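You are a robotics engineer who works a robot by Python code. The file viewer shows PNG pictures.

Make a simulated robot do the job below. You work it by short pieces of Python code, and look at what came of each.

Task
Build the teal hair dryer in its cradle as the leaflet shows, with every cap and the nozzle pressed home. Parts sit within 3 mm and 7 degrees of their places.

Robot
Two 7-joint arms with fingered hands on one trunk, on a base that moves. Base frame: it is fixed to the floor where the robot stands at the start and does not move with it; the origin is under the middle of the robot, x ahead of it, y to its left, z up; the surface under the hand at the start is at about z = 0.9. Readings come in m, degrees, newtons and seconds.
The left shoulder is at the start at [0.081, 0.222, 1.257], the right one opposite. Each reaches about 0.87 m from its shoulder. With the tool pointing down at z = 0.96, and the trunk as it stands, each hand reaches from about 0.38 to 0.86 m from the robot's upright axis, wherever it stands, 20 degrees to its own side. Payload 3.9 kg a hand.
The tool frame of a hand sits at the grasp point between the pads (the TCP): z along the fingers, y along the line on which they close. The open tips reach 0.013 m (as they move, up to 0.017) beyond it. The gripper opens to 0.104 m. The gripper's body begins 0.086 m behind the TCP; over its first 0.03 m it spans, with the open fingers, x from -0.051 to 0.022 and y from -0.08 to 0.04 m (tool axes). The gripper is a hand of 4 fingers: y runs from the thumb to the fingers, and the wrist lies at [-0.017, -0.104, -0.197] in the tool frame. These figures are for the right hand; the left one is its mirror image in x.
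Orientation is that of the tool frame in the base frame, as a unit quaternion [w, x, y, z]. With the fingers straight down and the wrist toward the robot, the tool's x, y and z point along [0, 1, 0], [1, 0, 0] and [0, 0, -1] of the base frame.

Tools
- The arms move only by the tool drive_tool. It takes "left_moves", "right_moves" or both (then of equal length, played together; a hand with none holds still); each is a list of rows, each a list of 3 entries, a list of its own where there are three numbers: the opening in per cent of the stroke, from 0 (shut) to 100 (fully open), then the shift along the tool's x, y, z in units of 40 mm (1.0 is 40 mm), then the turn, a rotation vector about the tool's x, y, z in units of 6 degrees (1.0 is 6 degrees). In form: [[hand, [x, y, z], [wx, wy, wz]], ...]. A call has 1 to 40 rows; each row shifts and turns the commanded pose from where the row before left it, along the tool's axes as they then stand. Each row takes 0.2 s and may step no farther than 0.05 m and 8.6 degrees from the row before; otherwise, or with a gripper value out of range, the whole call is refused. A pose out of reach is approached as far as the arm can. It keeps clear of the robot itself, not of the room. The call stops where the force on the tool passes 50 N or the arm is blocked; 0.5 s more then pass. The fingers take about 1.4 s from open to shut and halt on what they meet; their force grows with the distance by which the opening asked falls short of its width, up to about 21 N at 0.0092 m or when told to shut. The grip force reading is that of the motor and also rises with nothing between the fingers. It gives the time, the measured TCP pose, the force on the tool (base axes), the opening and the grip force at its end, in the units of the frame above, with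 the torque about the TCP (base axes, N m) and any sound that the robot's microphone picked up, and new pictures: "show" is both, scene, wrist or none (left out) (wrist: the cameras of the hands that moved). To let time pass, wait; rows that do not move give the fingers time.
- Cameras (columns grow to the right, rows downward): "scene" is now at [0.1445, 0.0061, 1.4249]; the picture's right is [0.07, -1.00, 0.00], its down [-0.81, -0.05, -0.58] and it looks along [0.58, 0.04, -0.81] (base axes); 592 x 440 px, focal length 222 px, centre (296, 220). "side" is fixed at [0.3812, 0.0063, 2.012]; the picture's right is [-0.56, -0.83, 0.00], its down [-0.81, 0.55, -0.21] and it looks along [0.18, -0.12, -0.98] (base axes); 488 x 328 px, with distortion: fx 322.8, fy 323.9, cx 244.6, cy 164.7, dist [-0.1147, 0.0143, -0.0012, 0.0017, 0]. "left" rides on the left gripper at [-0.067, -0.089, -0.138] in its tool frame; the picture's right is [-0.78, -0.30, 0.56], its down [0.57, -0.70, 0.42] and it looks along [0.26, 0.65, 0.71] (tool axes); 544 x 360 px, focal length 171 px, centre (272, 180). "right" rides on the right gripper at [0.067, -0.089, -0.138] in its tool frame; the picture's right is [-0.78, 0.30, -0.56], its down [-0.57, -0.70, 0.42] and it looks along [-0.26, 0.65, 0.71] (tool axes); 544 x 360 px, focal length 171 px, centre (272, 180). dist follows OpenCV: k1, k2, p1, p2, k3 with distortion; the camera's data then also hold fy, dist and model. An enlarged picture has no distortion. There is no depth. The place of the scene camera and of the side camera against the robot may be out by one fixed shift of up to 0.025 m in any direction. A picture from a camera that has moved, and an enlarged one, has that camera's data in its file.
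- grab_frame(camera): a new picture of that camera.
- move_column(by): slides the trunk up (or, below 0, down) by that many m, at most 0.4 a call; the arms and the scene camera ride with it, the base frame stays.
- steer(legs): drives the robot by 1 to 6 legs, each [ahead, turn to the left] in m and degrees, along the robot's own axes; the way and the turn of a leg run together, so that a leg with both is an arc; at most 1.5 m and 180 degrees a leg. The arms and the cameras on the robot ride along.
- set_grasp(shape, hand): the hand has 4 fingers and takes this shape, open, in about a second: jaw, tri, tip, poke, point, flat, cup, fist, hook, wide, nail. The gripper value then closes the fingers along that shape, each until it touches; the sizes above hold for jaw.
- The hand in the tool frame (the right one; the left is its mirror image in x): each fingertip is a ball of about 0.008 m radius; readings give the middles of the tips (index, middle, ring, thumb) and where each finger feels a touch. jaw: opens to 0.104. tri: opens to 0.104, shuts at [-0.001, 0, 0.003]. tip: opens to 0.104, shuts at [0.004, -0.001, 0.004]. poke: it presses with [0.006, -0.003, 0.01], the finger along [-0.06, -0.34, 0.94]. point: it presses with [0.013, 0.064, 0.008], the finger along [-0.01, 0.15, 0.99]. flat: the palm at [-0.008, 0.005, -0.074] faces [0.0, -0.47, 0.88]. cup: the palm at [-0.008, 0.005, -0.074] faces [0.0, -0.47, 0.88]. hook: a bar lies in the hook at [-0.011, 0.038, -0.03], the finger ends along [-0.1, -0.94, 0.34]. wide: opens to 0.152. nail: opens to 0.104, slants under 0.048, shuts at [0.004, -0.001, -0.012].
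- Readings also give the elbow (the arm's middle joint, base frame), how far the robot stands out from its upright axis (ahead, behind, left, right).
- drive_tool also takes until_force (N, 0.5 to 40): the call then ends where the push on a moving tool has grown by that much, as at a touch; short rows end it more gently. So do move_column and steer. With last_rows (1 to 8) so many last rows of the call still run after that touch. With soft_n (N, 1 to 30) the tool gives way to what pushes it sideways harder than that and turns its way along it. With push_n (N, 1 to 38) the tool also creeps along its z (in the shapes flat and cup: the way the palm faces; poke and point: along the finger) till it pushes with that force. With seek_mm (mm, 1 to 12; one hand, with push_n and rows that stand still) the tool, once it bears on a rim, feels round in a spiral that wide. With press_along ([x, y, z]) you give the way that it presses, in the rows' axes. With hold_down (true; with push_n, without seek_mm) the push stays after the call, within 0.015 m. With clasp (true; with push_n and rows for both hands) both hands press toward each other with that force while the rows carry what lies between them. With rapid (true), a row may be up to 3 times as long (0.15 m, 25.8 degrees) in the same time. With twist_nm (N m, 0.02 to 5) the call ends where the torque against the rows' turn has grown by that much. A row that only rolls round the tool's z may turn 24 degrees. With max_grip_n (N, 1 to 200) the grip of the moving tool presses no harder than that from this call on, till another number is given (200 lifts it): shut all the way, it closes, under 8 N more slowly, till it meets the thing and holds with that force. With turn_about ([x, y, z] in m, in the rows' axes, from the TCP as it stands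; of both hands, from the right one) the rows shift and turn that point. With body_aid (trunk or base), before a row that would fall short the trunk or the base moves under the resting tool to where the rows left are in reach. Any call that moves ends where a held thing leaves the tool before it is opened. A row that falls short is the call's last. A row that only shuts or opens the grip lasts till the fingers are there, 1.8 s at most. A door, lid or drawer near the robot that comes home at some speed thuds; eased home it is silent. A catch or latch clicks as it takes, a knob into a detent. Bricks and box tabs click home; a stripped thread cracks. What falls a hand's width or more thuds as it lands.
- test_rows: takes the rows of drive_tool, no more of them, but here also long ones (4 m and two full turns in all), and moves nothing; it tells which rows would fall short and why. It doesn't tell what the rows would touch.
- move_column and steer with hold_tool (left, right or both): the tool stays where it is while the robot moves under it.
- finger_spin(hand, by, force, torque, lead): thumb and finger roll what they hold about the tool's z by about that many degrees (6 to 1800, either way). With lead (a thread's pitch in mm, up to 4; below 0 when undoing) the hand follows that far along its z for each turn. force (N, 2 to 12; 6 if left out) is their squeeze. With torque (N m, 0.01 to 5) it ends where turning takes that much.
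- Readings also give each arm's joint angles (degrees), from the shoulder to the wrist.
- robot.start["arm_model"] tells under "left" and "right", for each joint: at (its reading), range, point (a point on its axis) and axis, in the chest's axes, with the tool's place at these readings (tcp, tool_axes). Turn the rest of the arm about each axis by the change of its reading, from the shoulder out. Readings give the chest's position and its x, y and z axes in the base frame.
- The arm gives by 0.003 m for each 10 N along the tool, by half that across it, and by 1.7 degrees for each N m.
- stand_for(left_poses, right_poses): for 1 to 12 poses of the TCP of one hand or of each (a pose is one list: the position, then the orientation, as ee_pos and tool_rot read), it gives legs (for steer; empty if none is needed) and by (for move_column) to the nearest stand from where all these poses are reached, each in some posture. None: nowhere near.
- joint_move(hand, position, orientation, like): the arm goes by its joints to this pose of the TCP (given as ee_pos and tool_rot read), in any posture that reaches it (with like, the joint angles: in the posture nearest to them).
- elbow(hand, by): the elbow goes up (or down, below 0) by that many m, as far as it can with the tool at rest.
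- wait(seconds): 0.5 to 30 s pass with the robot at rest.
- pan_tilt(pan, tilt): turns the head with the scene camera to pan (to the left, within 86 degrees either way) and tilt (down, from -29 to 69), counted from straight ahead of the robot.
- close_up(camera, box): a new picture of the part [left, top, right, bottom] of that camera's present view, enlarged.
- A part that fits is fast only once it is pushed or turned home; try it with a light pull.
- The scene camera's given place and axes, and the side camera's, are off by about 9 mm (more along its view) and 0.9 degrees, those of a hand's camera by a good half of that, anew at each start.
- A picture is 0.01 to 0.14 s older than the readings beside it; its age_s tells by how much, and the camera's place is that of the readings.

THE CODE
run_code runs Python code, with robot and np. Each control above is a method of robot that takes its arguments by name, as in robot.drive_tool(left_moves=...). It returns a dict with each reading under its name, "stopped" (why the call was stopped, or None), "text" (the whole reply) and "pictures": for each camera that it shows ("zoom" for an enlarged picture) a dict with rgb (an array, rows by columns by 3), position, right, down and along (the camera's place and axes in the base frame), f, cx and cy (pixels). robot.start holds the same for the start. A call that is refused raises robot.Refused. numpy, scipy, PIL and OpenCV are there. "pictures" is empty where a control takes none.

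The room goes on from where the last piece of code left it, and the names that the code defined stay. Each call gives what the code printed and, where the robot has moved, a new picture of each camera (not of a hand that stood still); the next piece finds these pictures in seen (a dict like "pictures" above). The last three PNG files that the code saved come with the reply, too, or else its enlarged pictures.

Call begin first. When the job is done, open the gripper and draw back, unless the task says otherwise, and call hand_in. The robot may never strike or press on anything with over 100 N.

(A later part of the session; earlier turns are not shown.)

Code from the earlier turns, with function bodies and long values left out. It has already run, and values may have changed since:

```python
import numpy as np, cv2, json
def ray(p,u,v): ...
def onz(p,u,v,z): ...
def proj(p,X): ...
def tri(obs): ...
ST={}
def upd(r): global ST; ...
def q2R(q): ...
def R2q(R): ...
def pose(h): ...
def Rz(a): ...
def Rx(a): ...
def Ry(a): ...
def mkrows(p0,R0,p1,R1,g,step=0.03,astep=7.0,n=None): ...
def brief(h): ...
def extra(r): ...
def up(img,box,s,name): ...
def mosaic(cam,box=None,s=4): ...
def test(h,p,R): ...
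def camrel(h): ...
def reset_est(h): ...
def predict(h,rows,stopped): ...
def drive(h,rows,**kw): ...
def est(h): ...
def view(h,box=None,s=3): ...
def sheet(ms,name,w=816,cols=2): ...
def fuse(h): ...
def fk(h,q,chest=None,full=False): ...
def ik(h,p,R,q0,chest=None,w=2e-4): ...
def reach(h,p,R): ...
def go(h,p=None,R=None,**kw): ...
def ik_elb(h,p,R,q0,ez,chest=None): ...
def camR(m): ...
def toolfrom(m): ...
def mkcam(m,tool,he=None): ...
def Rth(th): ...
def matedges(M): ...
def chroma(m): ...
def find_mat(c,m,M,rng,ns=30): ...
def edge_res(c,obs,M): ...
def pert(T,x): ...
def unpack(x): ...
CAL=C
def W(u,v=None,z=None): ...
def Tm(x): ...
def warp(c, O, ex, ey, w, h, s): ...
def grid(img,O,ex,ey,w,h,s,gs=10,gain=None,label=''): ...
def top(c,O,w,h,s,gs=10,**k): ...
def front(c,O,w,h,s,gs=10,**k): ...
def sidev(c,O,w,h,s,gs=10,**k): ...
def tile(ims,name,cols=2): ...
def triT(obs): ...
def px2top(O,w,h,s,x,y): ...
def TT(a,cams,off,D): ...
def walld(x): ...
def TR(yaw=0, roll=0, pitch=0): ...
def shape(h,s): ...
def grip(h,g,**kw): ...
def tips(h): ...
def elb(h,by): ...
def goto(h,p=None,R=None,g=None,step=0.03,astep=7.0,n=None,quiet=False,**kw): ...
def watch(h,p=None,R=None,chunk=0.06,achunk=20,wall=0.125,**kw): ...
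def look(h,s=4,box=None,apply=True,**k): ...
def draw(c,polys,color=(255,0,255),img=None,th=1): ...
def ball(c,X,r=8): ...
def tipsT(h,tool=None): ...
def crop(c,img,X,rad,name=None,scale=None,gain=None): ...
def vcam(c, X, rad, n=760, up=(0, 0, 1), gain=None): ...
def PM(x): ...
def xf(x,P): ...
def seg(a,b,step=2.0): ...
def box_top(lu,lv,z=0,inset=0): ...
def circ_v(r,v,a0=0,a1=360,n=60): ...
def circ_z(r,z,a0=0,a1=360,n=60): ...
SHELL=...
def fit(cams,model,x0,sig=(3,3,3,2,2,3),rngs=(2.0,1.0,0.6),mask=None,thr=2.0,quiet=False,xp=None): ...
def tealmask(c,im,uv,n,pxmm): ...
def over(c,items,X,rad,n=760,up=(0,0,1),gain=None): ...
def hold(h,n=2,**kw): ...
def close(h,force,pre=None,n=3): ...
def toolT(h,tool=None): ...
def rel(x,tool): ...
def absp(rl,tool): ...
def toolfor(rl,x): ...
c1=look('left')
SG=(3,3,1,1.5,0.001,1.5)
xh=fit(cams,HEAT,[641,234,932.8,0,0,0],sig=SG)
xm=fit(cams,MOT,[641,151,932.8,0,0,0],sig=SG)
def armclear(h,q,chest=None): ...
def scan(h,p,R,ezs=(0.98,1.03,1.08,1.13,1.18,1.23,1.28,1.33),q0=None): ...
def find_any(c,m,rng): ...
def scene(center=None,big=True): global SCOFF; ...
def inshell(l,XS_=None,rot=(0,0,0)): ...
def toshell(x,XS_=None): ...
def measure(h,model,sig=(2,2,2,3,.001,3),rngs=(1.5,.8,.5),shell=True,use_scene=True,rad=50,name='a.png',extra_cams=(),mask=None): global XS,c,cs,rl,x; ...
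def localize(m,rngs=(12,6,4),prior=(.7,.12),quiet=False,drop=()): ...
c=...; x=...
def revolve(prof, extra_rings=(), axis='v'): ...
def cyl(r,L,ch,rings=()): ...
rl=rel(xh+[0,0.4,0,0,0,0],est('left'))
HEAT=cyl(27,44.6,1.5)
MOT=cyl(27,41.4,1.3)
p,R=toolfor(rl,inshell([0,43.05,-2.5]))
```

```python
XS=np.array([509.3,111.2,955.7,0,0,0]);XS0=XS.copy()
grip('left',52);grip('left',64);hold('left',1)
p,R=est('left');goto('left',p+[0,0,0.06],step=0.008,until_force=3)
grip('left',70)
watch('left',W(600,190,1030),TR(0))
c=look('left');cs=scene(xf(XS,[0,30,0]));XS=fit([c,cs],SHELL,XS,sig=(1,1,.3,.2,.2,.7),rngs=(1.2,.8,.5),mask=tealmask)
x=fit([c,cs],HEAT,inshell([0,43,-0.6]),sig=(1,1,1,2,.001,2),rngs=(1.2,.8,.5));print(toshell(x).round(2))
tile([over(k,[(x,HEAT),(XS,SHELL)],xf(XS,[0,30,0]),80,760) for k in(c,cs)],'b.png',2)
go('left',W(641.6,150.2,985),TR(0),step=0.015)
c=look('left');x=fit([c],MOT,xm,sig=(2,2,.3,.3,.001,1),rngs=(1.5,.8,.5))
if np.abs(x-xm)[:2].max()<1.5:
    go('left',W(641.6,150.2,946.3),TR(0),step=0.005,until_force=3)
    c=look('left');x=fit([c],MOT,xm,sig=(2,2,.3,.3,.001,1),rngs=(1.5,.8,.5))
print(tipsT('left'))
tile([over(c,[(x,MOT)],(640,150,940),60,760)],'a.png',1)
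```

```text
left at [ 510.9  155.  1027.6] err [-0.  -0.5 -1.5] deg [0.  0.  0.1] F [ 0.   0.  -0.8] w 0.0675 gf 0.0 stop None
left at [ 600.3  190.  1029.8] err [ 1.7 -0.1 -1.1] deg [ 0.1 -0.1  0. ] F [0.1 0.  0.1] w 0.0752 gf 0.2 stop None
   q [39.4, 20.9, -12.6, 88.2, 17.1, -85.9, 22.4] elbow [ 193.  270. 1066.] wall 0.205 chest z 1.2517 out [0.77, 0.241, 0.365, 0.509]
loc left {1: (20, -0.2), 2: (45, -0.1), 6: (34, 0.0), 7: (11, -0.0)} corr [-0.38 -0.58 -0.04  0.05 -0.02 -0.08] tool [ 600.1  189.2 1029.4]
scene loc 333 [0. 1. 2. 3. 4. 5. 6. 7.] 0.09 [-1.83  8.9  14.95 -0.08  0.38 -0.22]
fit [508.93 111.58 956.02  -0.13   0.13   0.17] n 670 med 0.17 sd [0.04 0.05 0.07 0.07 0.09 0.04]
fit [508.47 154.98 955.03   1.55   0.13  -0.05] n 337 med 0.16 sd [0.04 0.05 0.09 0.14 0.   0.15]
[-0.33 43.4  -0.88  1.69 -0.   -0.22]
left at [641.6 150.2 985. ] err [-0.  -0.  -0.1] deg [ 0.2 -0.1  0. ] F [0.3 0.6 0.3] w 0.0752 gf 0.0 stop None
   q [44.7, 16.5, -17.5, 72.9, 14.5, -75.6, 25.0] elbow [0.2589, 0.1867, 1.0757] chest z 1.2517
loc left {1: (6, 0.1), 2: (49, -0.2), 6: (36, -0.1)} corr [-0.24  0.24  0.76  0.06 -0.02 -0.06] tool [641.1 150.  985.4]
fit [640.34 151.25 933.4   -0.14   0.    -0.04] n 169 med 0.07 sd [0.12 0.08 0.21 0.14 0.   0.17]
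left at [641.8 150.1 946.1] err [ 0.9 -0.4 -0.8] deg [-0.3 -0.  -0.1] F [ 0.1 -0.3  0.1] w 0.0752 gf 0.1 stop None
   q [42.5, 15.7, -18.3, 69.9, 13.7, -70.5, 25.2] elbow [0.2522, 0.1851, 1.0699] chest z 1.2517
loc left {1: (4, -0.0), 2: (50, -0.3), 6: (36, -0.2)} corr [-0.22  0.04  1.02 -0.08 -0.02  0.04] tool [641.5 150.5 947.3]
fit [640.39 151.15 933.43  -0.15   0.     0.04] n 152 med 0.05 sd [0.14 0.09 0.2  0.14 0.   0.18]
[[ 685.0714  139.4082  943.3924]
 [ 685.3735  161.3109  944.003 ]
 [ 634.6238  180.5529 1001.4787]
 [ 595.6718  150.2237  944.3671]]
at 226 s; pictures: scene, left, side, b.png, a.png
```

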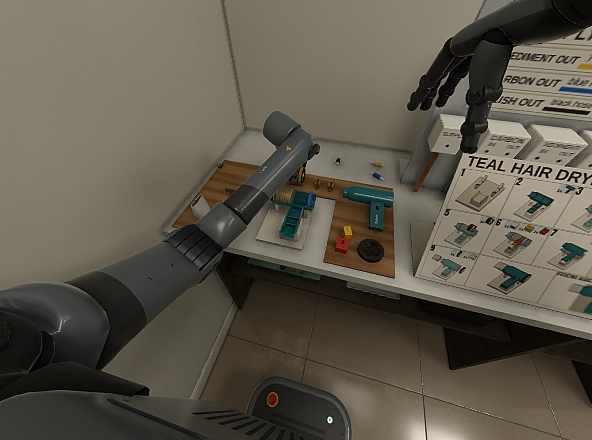

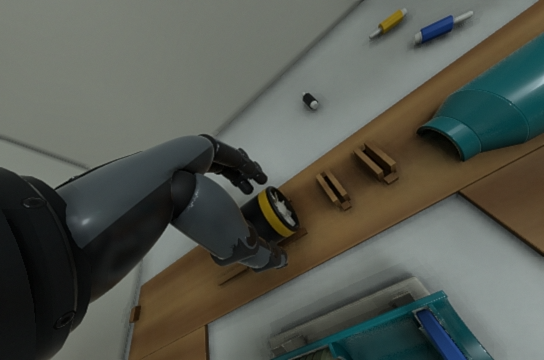

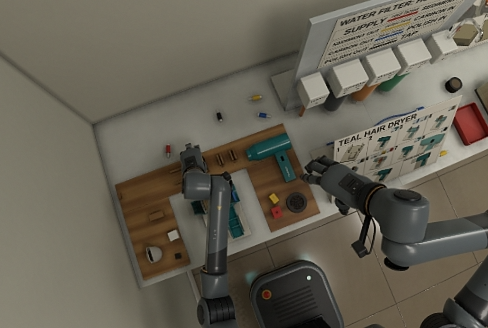

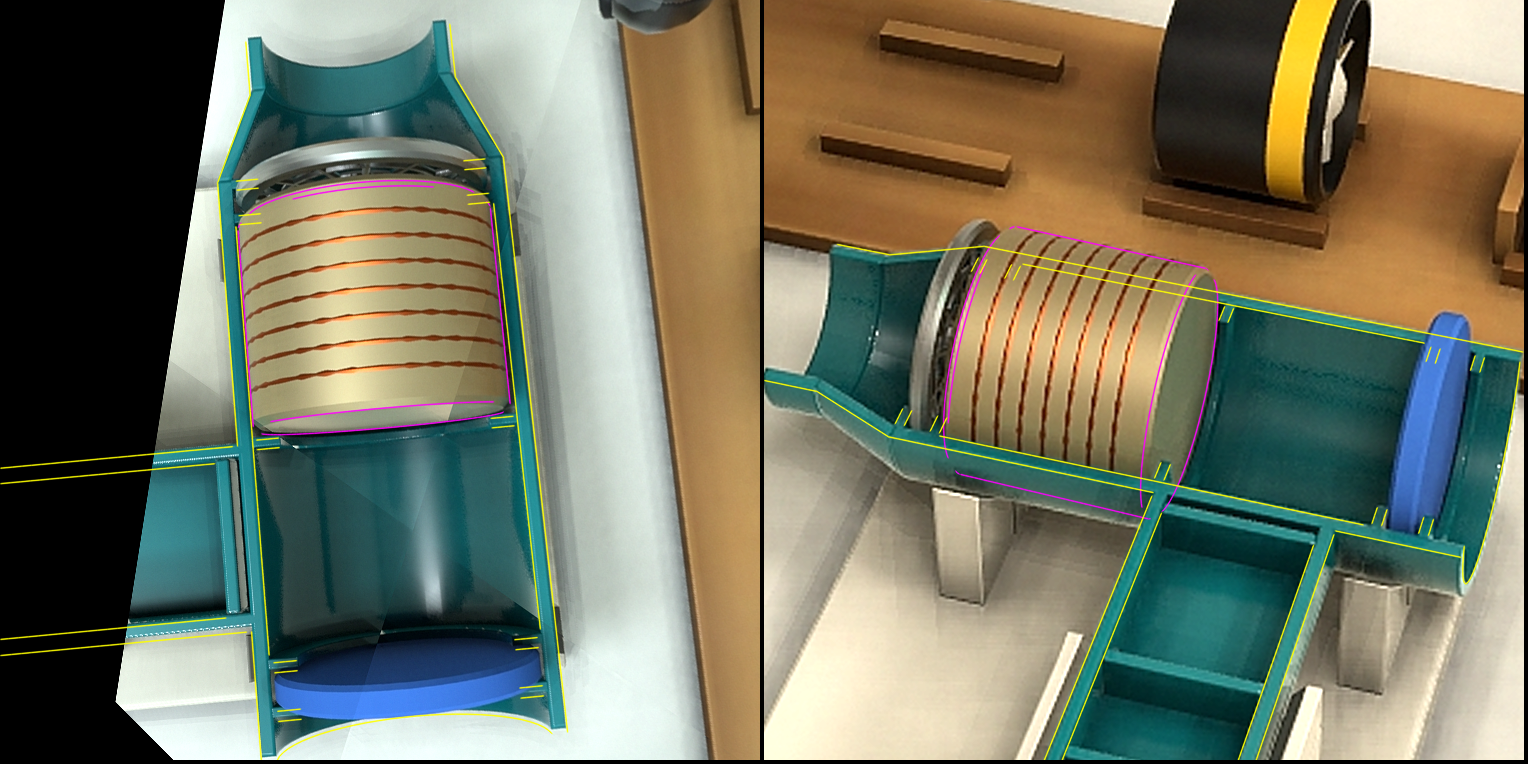

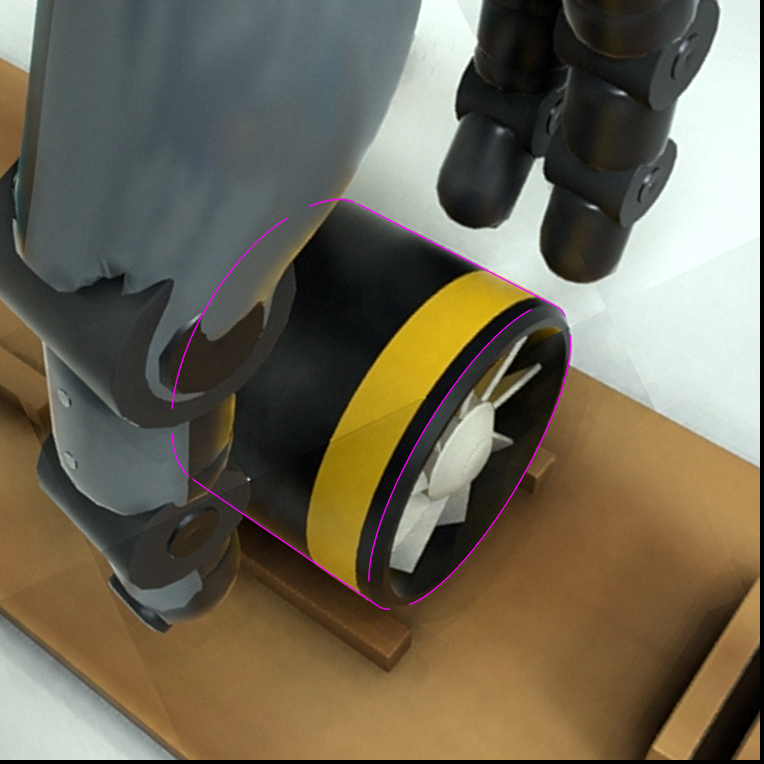

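```python
rl=rel(x,c['toolc'])
p,R=est('left');goto('left',p+W(0,0.3,-0.8))
rl=rel(x,est('left'))
close('left',10,pre=56,n=3)
p,R=est('left');goto('left',p+[0,0,0.015],step=0.003)
measure('left',MOT,sig=(2,2,2,3,.001,3),rngs=(2.2,1.3,.8,.5),shell=False,rad=50);print(tipsT('left')[[0,1,3]]-x[:3])
```

```text
left at [641.6 150.6 946.3] err [ 1.  -1.1 -1.3] deg [-0.1  0.  -0.1] F [ 0.2 -0.2 -0.2] w 0.0752 gf 0.1 stop None
closed w 0.0456 gf 10.0 F [ 0.4 -0.3  1.6] tips [[-9.0, 29.1, 4.5], [10.6, 30.4, 4.6], [30.4, -7.6, -61.0], [-0.1, -32.8, 3.2]] None
left_touch [[-0.0094, 0.0247, 0.005], [0.011, 0.0242, 0.0037], None, [-0.0003, -0.0269, 0.0042]]
left at [642.2 150.6 960.9] err [ 1.4  1.1 -0.2] deg [-0.1  0.  -0. ] F [ 0.2  0.4 -0.6] w 0.0446 gf 9.9 stop None
loc left {1: (4, 0.0), 2: (50, -0.2), 6: (36, -0.2)} corr [-0.24  0.16  0.56  0.02 -0.01 -0.01] tool [642.2 150.5 961. ]
scene loc 293 [0. 2. 3. 4. 5. 6. 7.] 0.09 [-1.77  9.09 15.02 -0.06  0.38 -0.23]
fit [640.28 151.23 947.54  -2.63  -0.01  -1.91] n 286 med 0.2 sd [0.15 0.08 0.18 0.17 0.   0.17]
[[ 31.0021  -9.8166   9.0536]
 [ 32.3249   9.7811   8.8488]
 [-30.8888  -0.8383  10.2434]]
at 231 s; pictures: scene, left, side, a.png
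```

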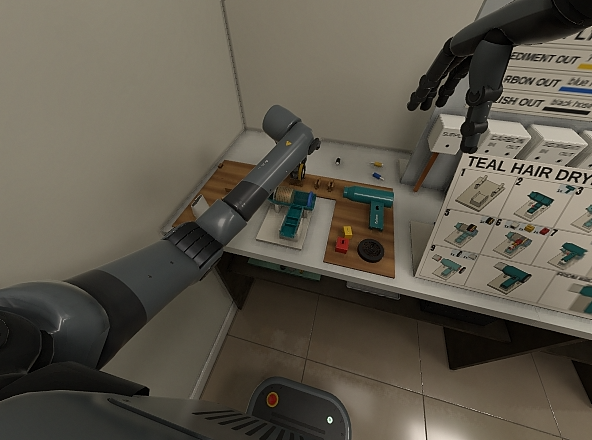

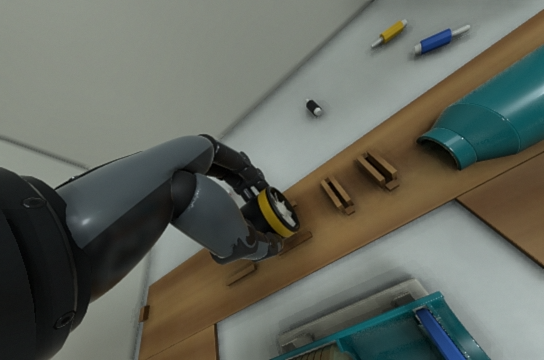

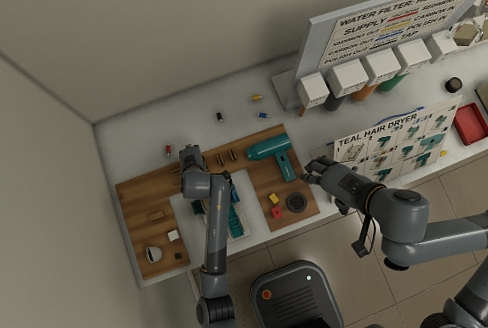

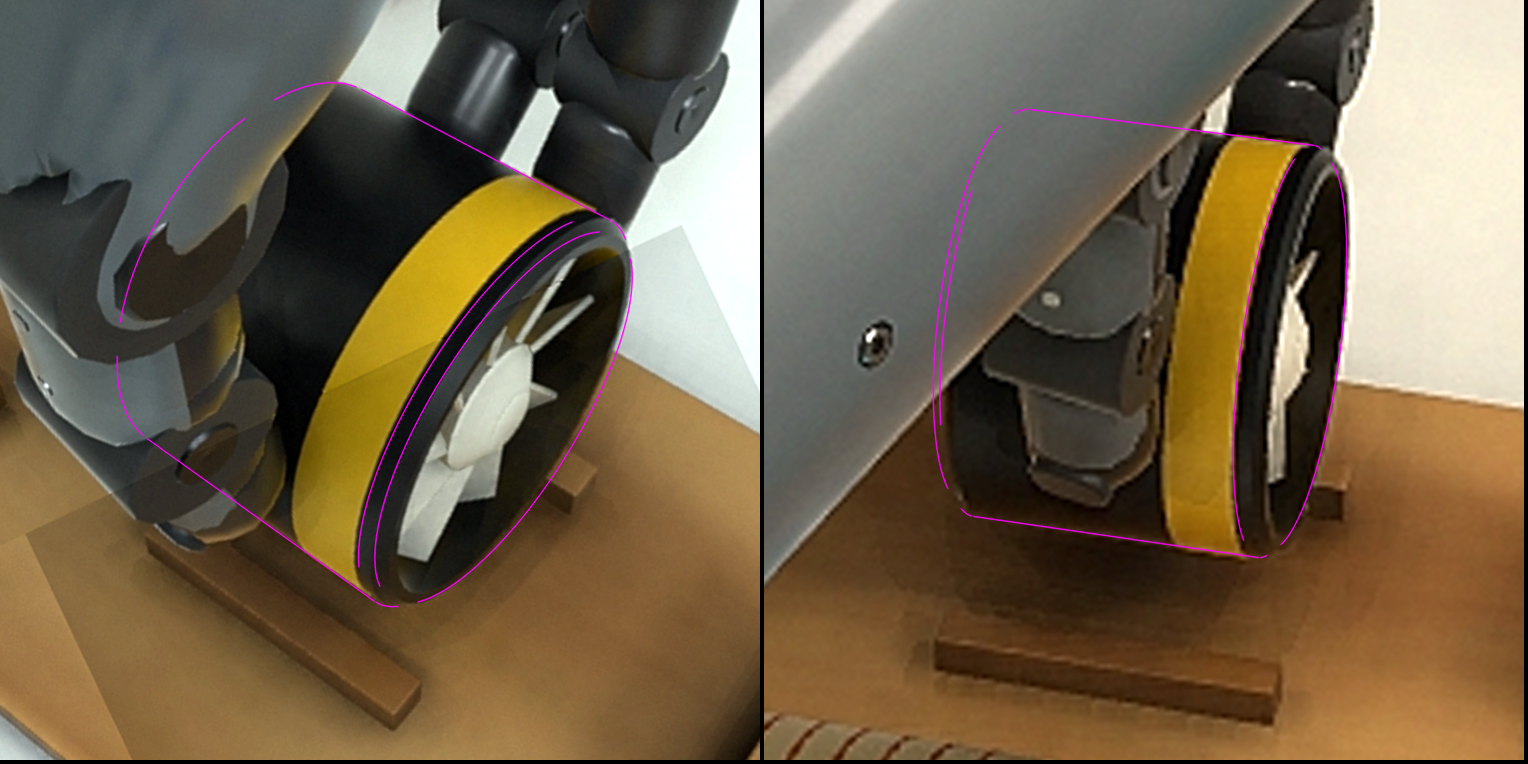

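```python
def rings_only(r,vs):
    th=np.radians(np.arange(0,361,4));er=np.c_[np.cos(th),0*th,np.sin(th)]
    def mod(x,c):
        t,R=PM(x);o=R.T@(Tm(c['position'])-t);a=np.degrees(np.arctan2(o[2],o[0]))
        return [circ_v(r,v,a-68,a+68,40) for v in vs]
    return mod
xm=np.array([640.3,150.8,933.5,0,0,0]);bands=[]
for v0 in(-7.5,-17.5):
    y=fit([c1,CAL[0],CAL[1],CAL[9],CAL[11],CAL[14]],rings_only(27,[v0]),xm,sig=(.01,3,.01,.01,.01,.01),rngs=(2.5,1,.6));bands.append(v0+y[1]-xm[1])
print(bands)
_m=cyl(27,41.4,1.3);_r=rings_only(27,bands)
def MOT(x,c):
    o=[m for m in _m(x,c) if not(np.ptp(m[:,1])<0.01 and abs(m[0,1]+19.4)<0.2)]
    return o+_r(x,c)
x=fit([c,cs],MOT,[640.3,151,947.7,0,0,0],sig=(2,2,2,3,.001,3),rngs=(1.5,.8,.5));rl=rel(x,c['toolc'])
p,R=est('left');goto('left',p+[0,0,0.07],step=0.012)
p,R=toolfor(rl,inshell([0,-3.85,62]));watch('left',p,R,chunk=0.05,step=0.015)
measure('left',MOT,rngs=(1.2,.8,.5))
p,R=toolfor(rl,inshell([0,-3.85,23]));goto('left',p,R,step=0.003,until_force=2.5)
measure('left',MOT,rad=60,rngs=(1.2,.8,.5))
```

```text
fit [640.3  150.47 933.5   -0.    -0.     0.  ] n 234 med 0.09 sd [0.01 0.03 0.01 0.01 0.01 0.01]
fit [640.3  151.09 933.5    0.    -0.     0.  ] n 234 med 0.1 sd [0.01 0.03 0.01 0.01 0.01 0.01]
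[np.float64(-7.829522898177402), np.float64(-17.210393496969772)]
fit [639.07 150.   949.42  -0.55   0.     0.16] n 367 med 0.19 sd [0.16 0.07 0.17 0.14 0.   0.13]
left at [ 642.2  150.6 1031. ] err [ 0.1  0.8 -0.1] deg [ 0.1 -0.1  0. ] F [-1.1 -0.6 -0.5] w 0.0446 gf 9.9 stop None
left at [ 512.4  108.4 1029.5] err [ 0.9  0.5 -0.6] deg [0.  0.3 0.2] F [ 0.2 -0.6 -0.4] w 0.0446 gf 10.2 stop None
   q [30.2, 14.9, -20.1, 107.7, 8.0, -96.6, 31.5] elbow [ 152.  246. 1026.] wall 0.229 chest z 1.2518 out [0.675, 0.241, 0.338, 0.509]
loc left {1: (31, 0.2), 2: (19, 0.1), 3: (22, -0.0), 5: (18, -0.2), 6: (27, 0.1), 7: (27, 0.1)} corr [ 0.1   0.06  1.04 -0.05  0.13 -0.04] tool [ 512.6  108.4 1030.5]
scene loc 331 [0. 2. 3. 4. 5. 6. 7.] 0.07 [-1.9   9.26 14.82 -0.05  0.39 -0.24]
fit [ 510.08  108.61 1017.25   -0.67    0.33    0.39] n 331 med 0.14 sd [0.15 0.07 0.17 0.12 0.   0.12]
fit [508.84 111.6  956.17  -0.14   0.12   0.02] n 571 med 0.13 sd [0.07 0.06 0.12 0.11 0.12 0.05]
in shell [ 1.11 -3.14 61.07 -0.53  0.21  0.38]
left at [511.6 107.2 992.5] err [ 0.9 -1.4 -0.1] deg [-0.1  0.1  0.5] F [ 0.1 -0.6 -1.5] w 0.0447 gf 10.0 stop None
loc left {1: (32, 0.3), 2: (17, 0.1), 3: (12, 0.2), 5: (15, -0.2), 6: (28, 0.1), 7: (26, 0.1)} corr [-0.63  0.34  0.98  0.04  0.11  0.02] tool [511.1 106.7 993.8]
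scene loc 400 [0. 1. 2. 3. 4. 5. 6. 7.] 0.07 [-1.85  9.34 14.94 -0.05  0.38 -0.24]
fit [508.56 107.05 980.59  -0.26   0.29  -0.08] n 279 med 0.13 sd [0.14 0.08 0.19 0.15 0.   0.13]
fit [508.98 111.45 956.45  -0.08   0.39  -0.01] n 489 med 0.15 sd [0.08 0.07 0.15 0.11 0.12 0.05]
in shell [-0.59 -4.44 24.13 -0.18 -0.11 -0.07]
at 239 s; pictures: scene, left, side, a.png
```

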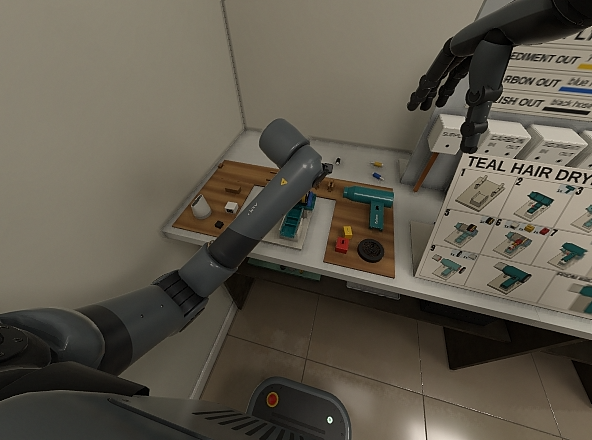

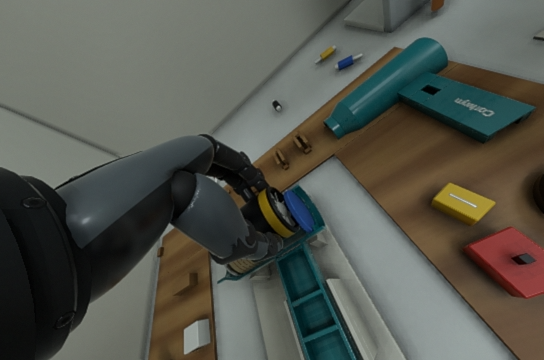

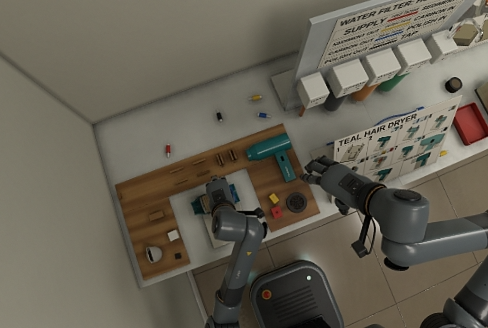

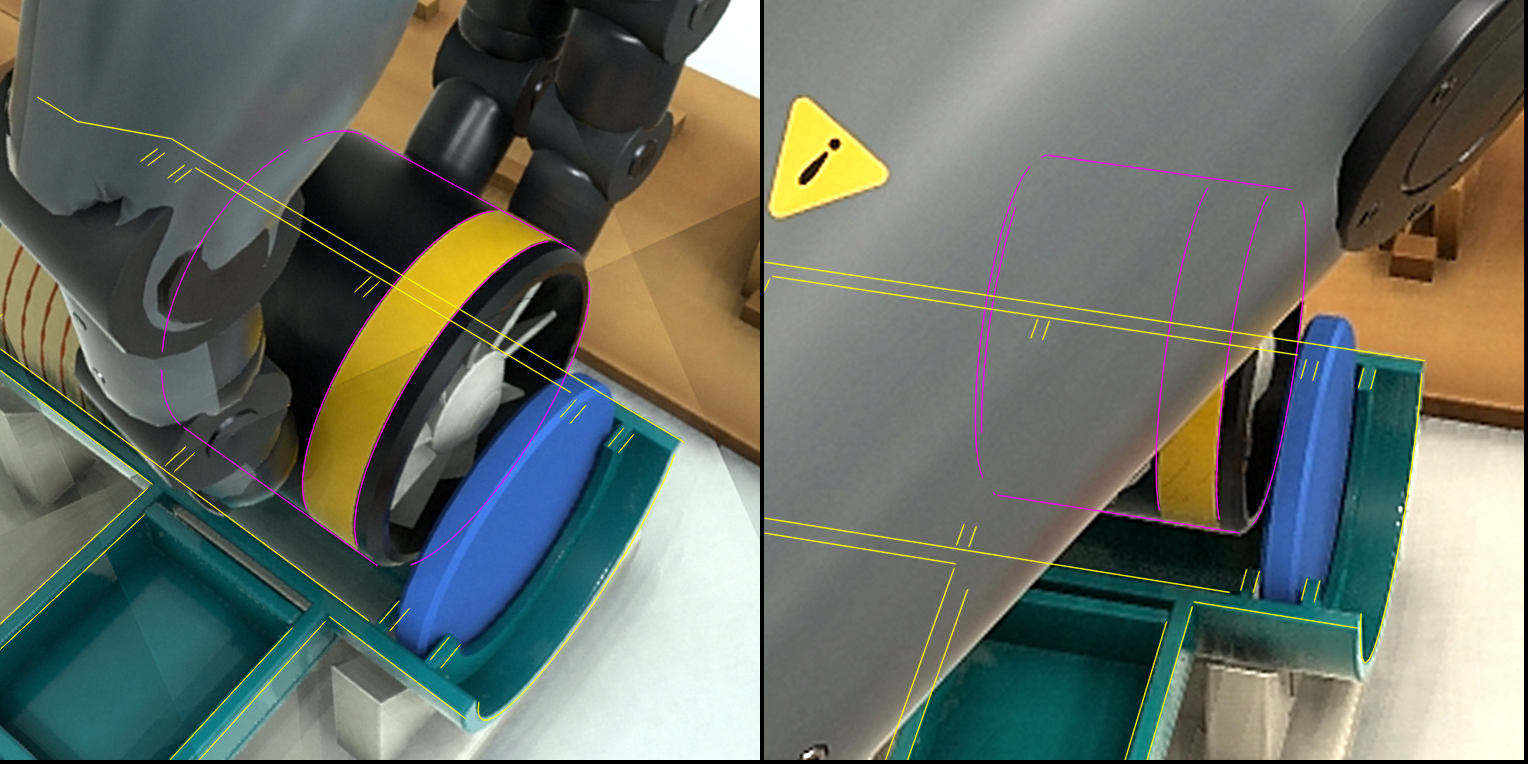

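```python
z0=Tm(est('left')[0])[2]
p,R=toolfor(rl,inshell([0,-3.9,20]));r=goto('left',p,R,step=0.0015,until_force=3)
p,R=toolfor(rl,inshell([0,-3.9,-3]));r=goto('left',p,R,step=0.0012,until_force=3)
print('went down',z0-Tm(est('left')[0])[2])
measure('left',MOT,rad=60,rngs=(1.2,.8,.5));print(ST.get('left_touch'))
```

```text
left at [511.9 107.2 989.2] err [ 1.3  0.1 -2.6] deg [ 0.3 -0.2 -0.1] F [ 0.9 -0.4 -1.1] w 0.0447 gf 10.3 stop None
left at [513.7 107.2 969.1] err [2.2 0.1 2.5] deg [ 0.4 -0.1 -0.1] F [ 0.3  0.1 -0.6] w 0.0447 gf 9.6 stop stopped in row 19 (left hand): the force on the tool changed by as much as was asked; the commanded pose now lies on the row's line, as far along as the tool got
went down 24.685554390995776
loc left {1: (32, 0.4), 2: (13, 0.1), 3: (10, 0.2), 5: (11, -0.1), 6: (24, 0.1), 7: (13, 0.1)} corr [-0.49  0.59  0.91 -0.03  0.13  0.  ] tool [512.5 107.8 969.6]
scene loc 413 [0. 1. 2. 3. 4. 5. 6. 7.] 0.05 [-1.89  9.38 14.92 -0.04  0.39 -0.24]
fit [509.73 108.07 956.55  -0.05   0.44  -0.06] n 220 med 0.14 sd [0.18 0.11 0.23 0.18 0.   0.17]
fit [509.44 111.86 956.74  -0.07   0.43   0.41] n 434 med 0.19 sd [0.1  0.08 0.16 0.1  0.13 0.05]
in shell [ 0.27 -3.79 -0.19  0.02  0.02 -0.47]
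[[-0.0091, 0.0236, 0.0054], [0.0114, 0.0247, 0.0051], None, [0.0004, -0.0282, 0.0043]]
at 244 s; pictures: scene, left, side, a.png
```

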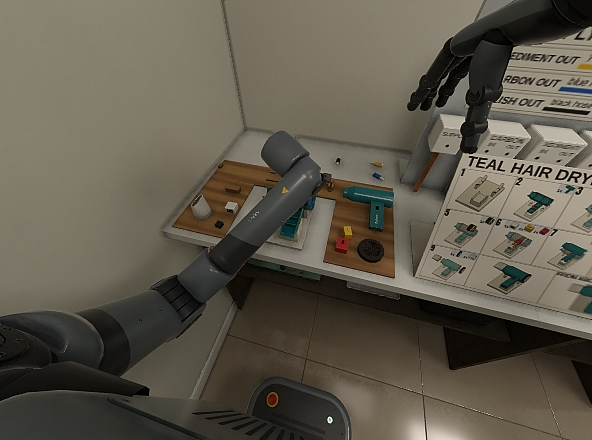

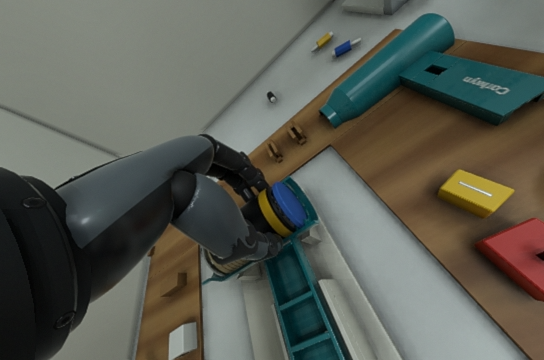

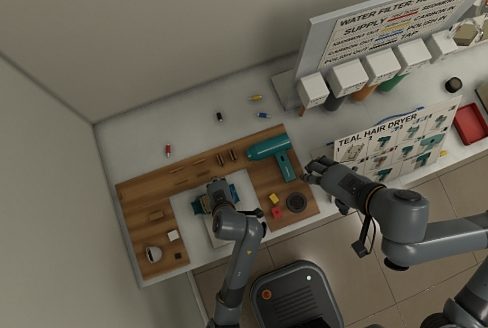

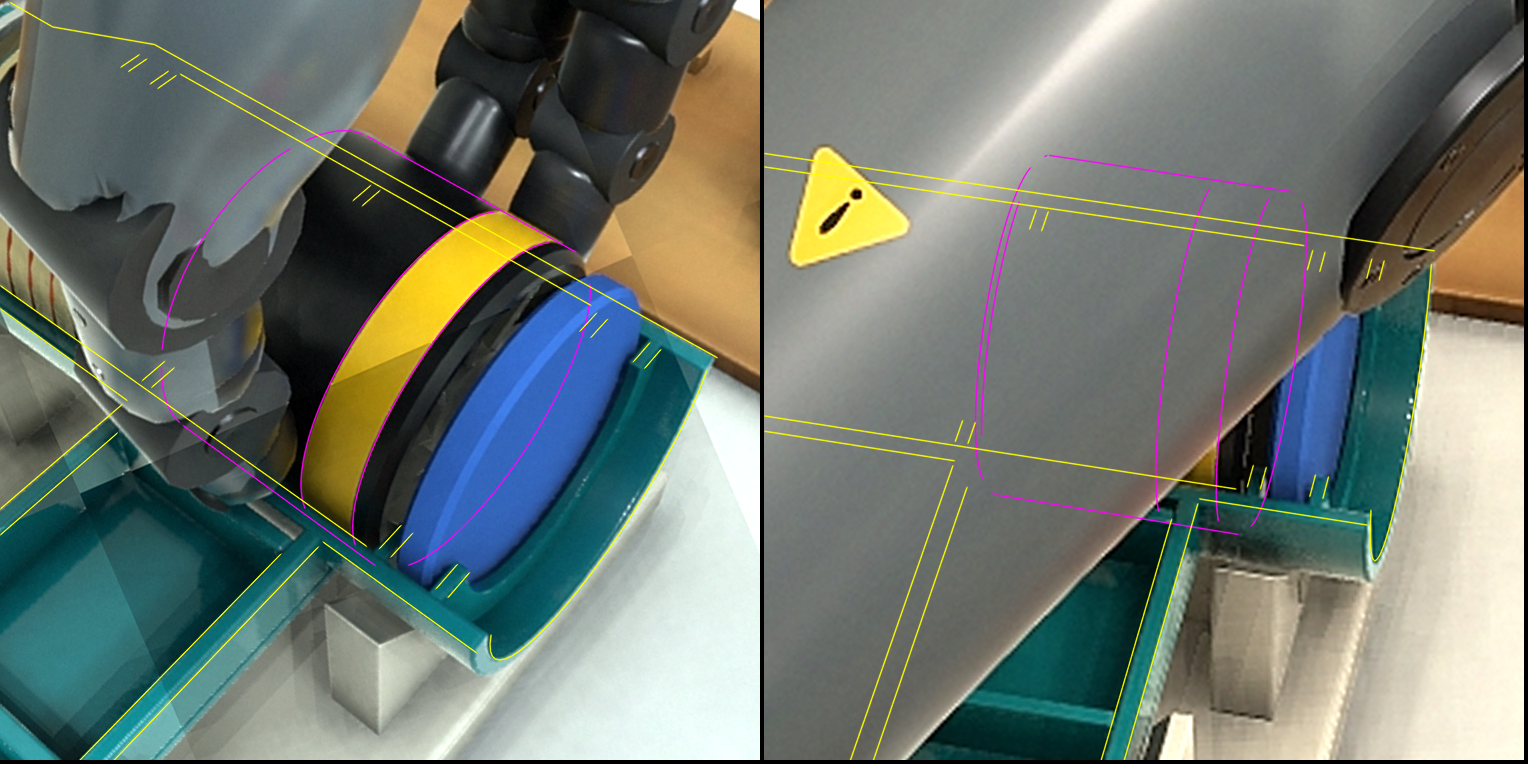

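```python
grip('left',52);grip('left',64);hold('left',1)
p,R=est('left');goto('left',p+[0,0,0.06],step=0.008,until_force=3)
watch('left',W(530,230,1040),TR(0))
c=look('left');cs=scene(xf(XS,[0,10,0]));XS=fit([c,cs],SHELL,XS0,sig=(1,1,.3,.2,.2,.7),rngs=(1.2,.8,.5),mask=tealmask)
x=fit([c,cs],MOT,inshell([0,-3.85,-0.6]),sig=(1,1,1,2,.001,2),rngs=(1.2,.8,.5));print(toshell(x).round(2))
tile([over(k,[(x,MOT),(XS,SHELL)],xf(XS,[-30,10,0]),100,760) for k in(c,cs)],'b.png',2)
for nm,P,R,q0 in [('sock90',(453.6,312.6,925),TR(92),[30,20,0,110,0,-90,110]),('slot90',(393,111,970),TR(90),[30,20,0,110,0,-90,110]),('slot90p',(393,111,970),TR(90,0,10),[30,20,0,110,0,-90,110]),('yel',(450,-41,925),TR(-74.5),[30,20,0,110,60,-90,-30]),('yelslot',(422,111,970),TR(0),[30,20,0,110,0,-90,30]),('red',(404,-32,925),TR(-90),[30,20,0,110,60,-90,-60]),('redslot',(455,111,970),TR(-90),[30,20,0,110,60,-90,-60])]:
    print(nm);scan('left',W(P),R,q0=q0,ezs=(0.96,0.99,1.03,1.08,1.13))
```

```text
left at [ 513.1  107.5 1029. ] err [ 0.4 -0.8 -1.5] deg [-0.  -0.2 -0. ] F [ 0.1 -0.8 -0.1] w 0.0659 gf 0.1 stop None
left at [ 530.   230.1 1040. ] err [ 0.1  0.5 -0.2] deg [ 0.  -0.2 -0.1] F [-0.1 -0.3  0. ] w 0.0659 gf 0.0 stop None
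   q [27.8, 22.8, -6.1, 106.8, 17.8, -93.7, 19.3] elbow [ 147.  294. 1030.] wall 0.181 chest z 1.2518 out [0.697, 0.241, 0.386, 0.509]
loc left {1: (31, 0.0), 2: (50, -0.2), 3: (2, 0.0), 6: (40, -0.2), 7: (30, 0.0)} corr [-0.14 -0.23  0.49  0.03 -0.07 -0.1 ] tool [ 529.5  229.9 1040.1]
scene loc 327 [0. 1. 2. 3. 4. 5. 6.] 0.08 [-1.75  9.12 14.85 -0.06  0.36 -0.23]
fit [509.51 111.92 955.61  -0.19   0.01   0.3 ] n 742 med 0.16 sd [0.05 0.04 0.09 0.07 0.09 0.03]
fit [509.48 108.6  954.61  -0.29   0.01   0.27] n 436 med 0.13 sd [0.06 0.05 0.1  0.14 0.   0.12]
[-0.05 -3.31 -1.02 -0.1   0.   -0.03]
sock90
   left [  23.    3.   -1.   88.  -35. -112.   86.] elbow [119. 204. 997.] leaf,wall (366, 117)
   left [ 33. -22.  29.  85. -67. -93.  71.] elbow [ 132.   88. 1030.] leaf,wall (299, 117)
slot90
slot90p
yel
   left [ 25.  -4. -17.  96.  32. -92. -40.] elbow [ 123.  160. 1002.] leaf,wall (143, 190)
   left [ 32.  19. -33.  99.  52. -79. -25.] elbow [ 160.  259. 1030.] leaf,wall (143, 131)
   left [ 41.  32. -46. 101.  63. -66. -17.] elbow [ 190.  311. 1080.] leaf,wall (143, 79)
   left [ 50.  41. -59. 102.  71. -56. -12.] elbow [ 213.  335. 1130.] leaf,wall (143, 55)
yelslot
   left [  7.   0. -20. 121. -11. -93.  19.] elbow [ 40. 188. 968.] leaf,wall (261, 189)
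   left [ 12.  22. -29. 125.   4. -93.  38.] elbow [ 66. 291. 990.] leaf,wall (261, 99)
   left [ 18.  37. -35. 127.  13. -90.  52.] elbow [  89.  353. 1030.] leaf,wall (261, 37)
   left [ 25.  49. -43. 129.  21. -85.  63.] elbow [ 110.  396. 1080.] leaf,wall (261, -6)
   left [ 33.  59. -52. 130.  26. -80.  72.] elbow [ 129.  420. 1130.] leaf,wall (261, -30)
red
   left [  22.   -3.  -17.  102.   38. -102.  -51.] elbow [108. 166. 993.] leaf,wall (145, 190)
   left [ 30.  23. -34. 105.  61. -84. -36.] elbow [ 151.  280. 1030.] leaf,wall (145, 110)
   left [ 39.  36. -45. 107.  72. -71. -31.] elbow [ 180.  327. 1080.] leaf,wall (145, 63)
   left [ 48.  44. -57. 108.  80. -60. -28.] elbow [ 203.  350. 1130.] leaf,wall (145, 40)
redslot
   left [  29.   20.   -8.  100.   63. -104.  -53.] elbow [ 153.  277. 1030.] leaf,wall (289, 113)
   left [ 33.  39. -22. 101.  81. -88. -48.] elbow [ 159.  354. 1080.] leaf,wall (289, 36)
   left [ 40.  51. -34. 101.  92. -77. -47.] elbow [ 167.  390. 1130.] leaf,wall (289, 0)
at 252 s; pictures: scene, left, side, b.png
```

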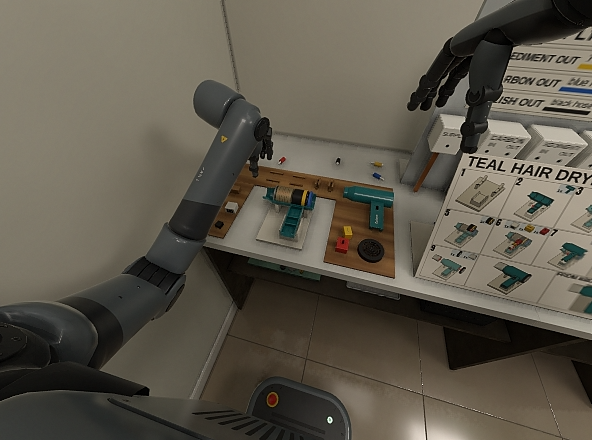

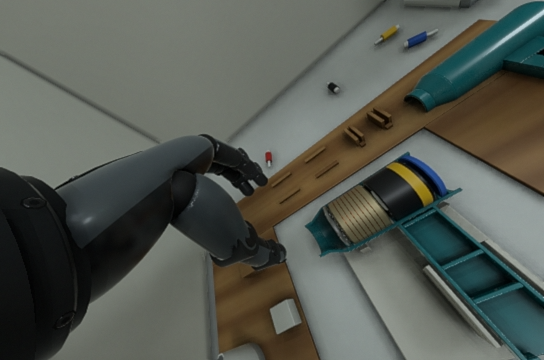

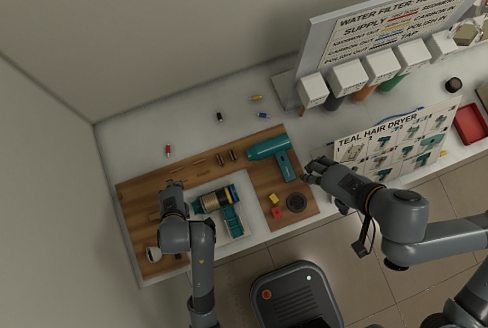

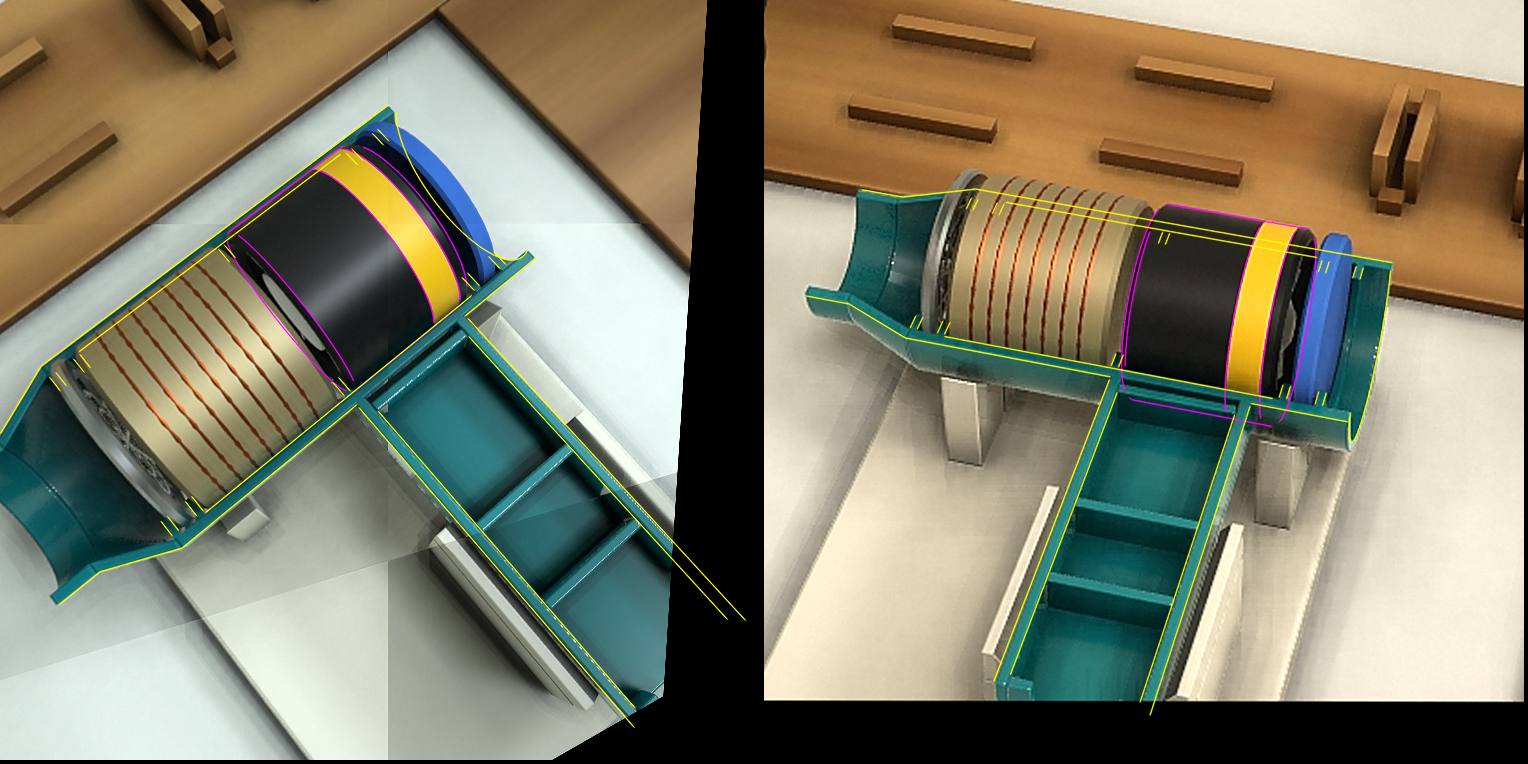

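```python
q0=[70,20,-63,70,80,-65,-32]
for pit in(0,-5,-10):
    print('pitch',pit);scan('right',W(453.6,312.6,925),TR(92,0,pit),q0=q0,ezs=(1.1,1.15,1.2,1.25));scan('right',W(393,111,970),TR(90,0,pit),q0=q0,ezs=(1.1,1.2))
cp=np.array(ST['chest position']);cR=np.array(ST['chest axes']).T
for du,dz in((30,0),(50,0),(30,-80),(0,-100)):
    q,e=ik('right',W(453.6,312.6,925),TR(92),np.array(q0,float),chest=(cp+W(du,0,dz),cR));print(du,dz,q.round(0),e)
for pit in(-5,-10,-15):
    print('left pitch',pit);scan('left',W(393,111,970),TR(90,0,pit),q0=[30,0,0,110,-30,-100,90],ezs=(0.96,1.0,1.05))
```

```text
pitch 0
   right [ 52.  21. -53.  99.  67. -71. -18.] elbow [ 228. -288. 1100.] leaf,wall (105, 319)
   right [ 71.  33. -74. 101.  84. -50. -12.] elbow [ 266. -314. 1200.] leaf,wall (106, 319)
pitch -5
   right [ 51.  23. -55. 103.  62. -68. -16.] elbow [ 226. -296. 1100.] leaf,wall (110, 319)
   right [ 71.  34. -75. 104.  76. -48.  -8.] elbow [ 264. -320. 1200.] leaf,wall (112, 319)
pitch -10
   right [ 51.  24. -58. 106.  57. -66. -15.] elbow [ 224. -304. 1100.] leaf,wall (115, 319)
   right [ 71.  35. -77. 108.  68. -47.  -4.] elbow [ 262. -326. 1200.] leaf,wall (116, 319)
30 0 [ 85. -23. -65.  23.  95. -51. -42.] 0.008115291198171306
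50 0 [ 80. -20. -63.  34.  84. -53. -34.] 0.00013644939826129948
30 -80 [ 88. -17. -57.  34.  87. -59. -33.] 0.00014280270122318163
0 -100 [ 95. -21. -53.  21.  91. -60. -41.] 0.01264684909864641
left pitch -5
left pitch -10
   left [  11.  -23.  -20.   99.  -61. -114.   95.] elbow [ 48.  75. 999.] leaf,wall (203, 189)
left pitch -15
   left [   7.  -23.  -23.  101.  -63. -110.   98.] elbow [ 31.  75. 995.] leaf,wall (210, 189)
at 252 s; pictures: none, as the robot has not moved
```

```python
def box(lu,lv,h,b=0.9,extra=(),zc=0):
    H=np.array([lu,lv,h])/2;C0=np.array([0,0,zc])
    def mod(x,c):
        t,R=PM(x);o=R.T@(Tm(c['position'])-t)-C0;out=[np.array(e) for e in extra]
        for k in range(3):
            i,j=[a for a in range(3) if a!=k]
            for si in(1,-1):
                for sj in(1,-1):
                    if si*o[i]>H[i] or sj*o[j]>H[j]:
                        a=np.zeros(3);a[i]=si*(H[i]-b*0.35);a[j]=sj*(H[j]-b*0.35);a[k]=-H[k]+1.5;e=a.copy();e[k]*=-1;out.append(seg(a+C0,e+C0,1))
        return out
    return mod
SGB=(2,2,1,.001,.001,3)
for h_ in(18,19,20):
    print(h_);fit([CAL[7],CAL[8],CAL[3],CAL[0],CAL[14],CAL[13]],box(20,30,h_),[450,-41.2,905.8+h_/2,0,0,-74.5],sig=SGB,rngs=(1.5,.8,.5))
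    fit([CAL[7],CAL[8],CAL[3],CAL[0],CAL[14],CAL[13]],box(36.5,30,h_),[403.8,-32.3,905.8+h_/2,0,0,0],sig=SGB,rngs=(1.5,.8,.5))
    fit([CAL[11],CAL[12],CAL[4],CAL[0],CAL[2],CAL[9]],box(29,30,h_),[453.6,312.6,905.8+h_/2,0,0,2.3],sig=SGB,rngs=(1.5,.8,.5))
grip('left',34)
watch('left',W(480,100,1050),TR(-40),chunk=0.05)
watch('left',W(450,-41,1000),TR(-74.5),chunk=0.05)
```

```text
18
fit [449.79 -41.12 917.94   0.     0.   -73.66] n 940 med 0.18 sd [0.03 0.04 0.09 0.   0.   0.14]
fit [404.07 -32.55 915.71   0.    -0.    -0.35] n 990 med 0.18 sd [0.02 0.04 0.1  0.   0.   0.1 ]
fit [453.36 311.02 918.51   0.    -0.     2.18] n 1058 med 0.18 sd [0.03 0.05 0.09 0.   0.   0.11]
19
fit [449.84 -41.22 917.61   0.     0.   -73.68] n 983 med 0.2 sd [0.03 0.04 0.09 0.   0.   0.14]
fit [404.15 -32.92 916.48   0.     0.    -0.45] n 1212 med 0.19 sd [0.02 0.04 0.09 0.   0.   0.09]
fit [453.39 311.   917.9    0.    -0.     2.19] n 1165 med 0.19 sd [0.03 0.05 0.08 0.   0.   0.1 ]
20
fit [449.85 -41.26 917.13   0.     0.   -73.57] n 1003 med 0.18 sd [0.03 0.04 0.09 0.   0.   0.14]
fit [404.07 -32.87 916.76   0.    -0.    -0.68] n 1226 med 0.2 sd [0.02 0.04 0.09 0.   0.   0.09]
fit [453.36 311.13 917.62   0.    -0.     2.3 ] n 1195 med 0.16 sd [0.03 0.05 0.08 0.   0.   0.1 ]
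left at [ 479.8  100.1 1050.1] err [-0.7  0.5  0.4] deg [-0.1 -0.1  0.4] F [ 0.4 -0.  -0.1] w 0.0349 gf 0.0 stop None
   q [29.2, 20.1, -12.1, 114.5, 37.7, -96.4, -1.8] elbow [ 152.  277. 1031.] wall 0.198 chest z 1.2518 out [0.638, 0.241, 0.369, 0.509]
left at [450.2 -41.1 999.9] err [ 0.7 -0.4 -0.5] deg [-0.   0.1 -0.1] F [-0.4  0.1  0.5] w 0.0349 gf 0.0 stop None
   q [35.4, 13.7, -25.4, 103.4, 50.4, -90.9, -22.5] elbow [ 176.  233. 1036.] wall 0.242 chest z 1.2518 out [0.602, 0.241, 0.324, 0.51]
at 260 s; pictures: scene, left, side
```

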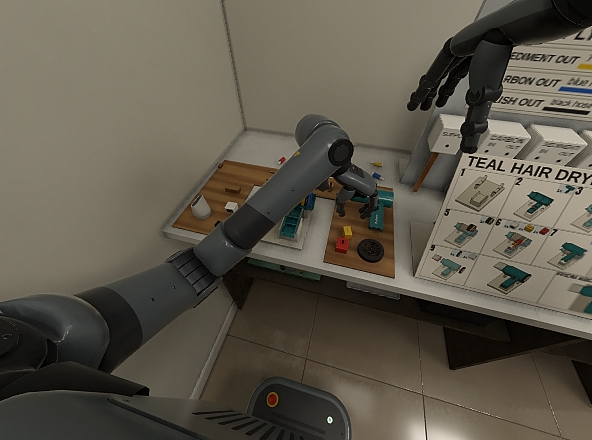

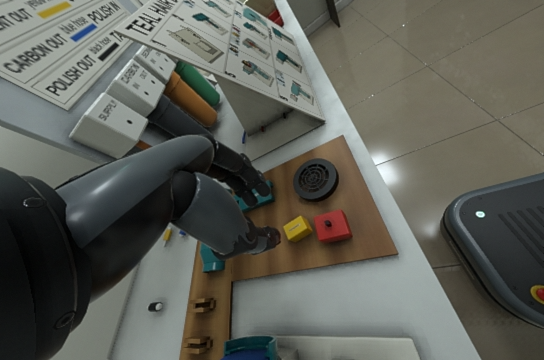

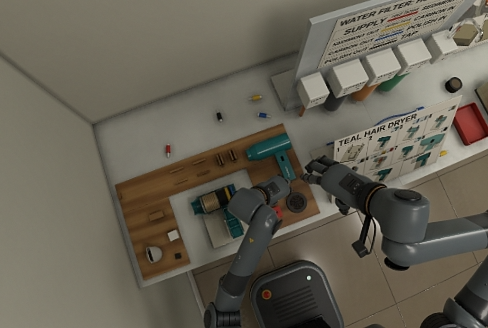

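```python
go('left',W(449.8,-41.2,960),TR(-73.7),step=0.012)
c=look('left');cs=scene(np.array([430,-40,920]))
YEL=box(20.4,30,21);RED=box(36.6,30,21);SOC=box(29,30,21)
cams=[c,cs,CAL[7],CAL[8],CAL[3],CAL[0],CAL[14],CAL[13]]
xy=fit(cams,YEL,[449.8,-41.2,916.5,0,0,-73.7],sig=SGB,rngs=(1.5,.8,.5))
xr=fit(cams,RED,[404.1,-32.9,916.5,0,0,-0.5],sig=SGB,rngs=(1.5,.8,.5))
xk=fit([CAL[11],CAL[12],CAL[4],CAL[0],CAL[2],CAL[9]],SOC,[453.4,311.1,916.8,0,0,2.3],sig=SGB,rngs=(1.5,.8,.5))
tile([over(k,[(xy,YEL),(xr,RED)],(428,-37,918),50,760) for k in(c,cs)]+[over(k,[(xk,SOC)],xk[:3],35,500) for k in(CAL[11],CAL[9])],'a.png',2)
```

```text
left at [449.9 -41.3 959.8] err [ 0.6 -0.4 -0.8] deg [-0.4 -0.1  0.3] F [-0.3  0.  -0.4] w 0.0349 gf 0.1 stop None
   q [31.7, 13.9, -27.7, 101.8, 48.0, -85.7, -24.5] elbow [0.2074, 0.1985, 1.0244] chest z 1.2518
loc left {2: (11, 0.8), 4: (24, -0.1), 5: (29, 0.0), 6: (12, 0.1)} corr [-0.09  0.47  1.07  0.08 -0.07 -0.05] tool [449.3 -41.2 960.8]
scene loc 378 [0. 1. 2. 3. 4. 5. 6. 7.] 0.05 [-1.97  9.24 14.92 -0.04  0.4  -0.24]
fit [449.89 -41.46 916.89  -0.    -0.   -73.58] n 1354 med 0.17 sd [0.03 0.03 0.08 0.   0.   0.11]
fit [404.15 -33.15 916.39   0.     0.    -0.38] n 1668 med 0.19 sd [0.02 0.03 0.07 0.   0.   0.08]
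fit [453.35 311.36 917.2    0.    -0.     2.47] n 1157 med 0.17 sd [0.03 0.05 0.08 0.   0.   0.11]
at 261 s; pictures: scene, left, side, a.png
```

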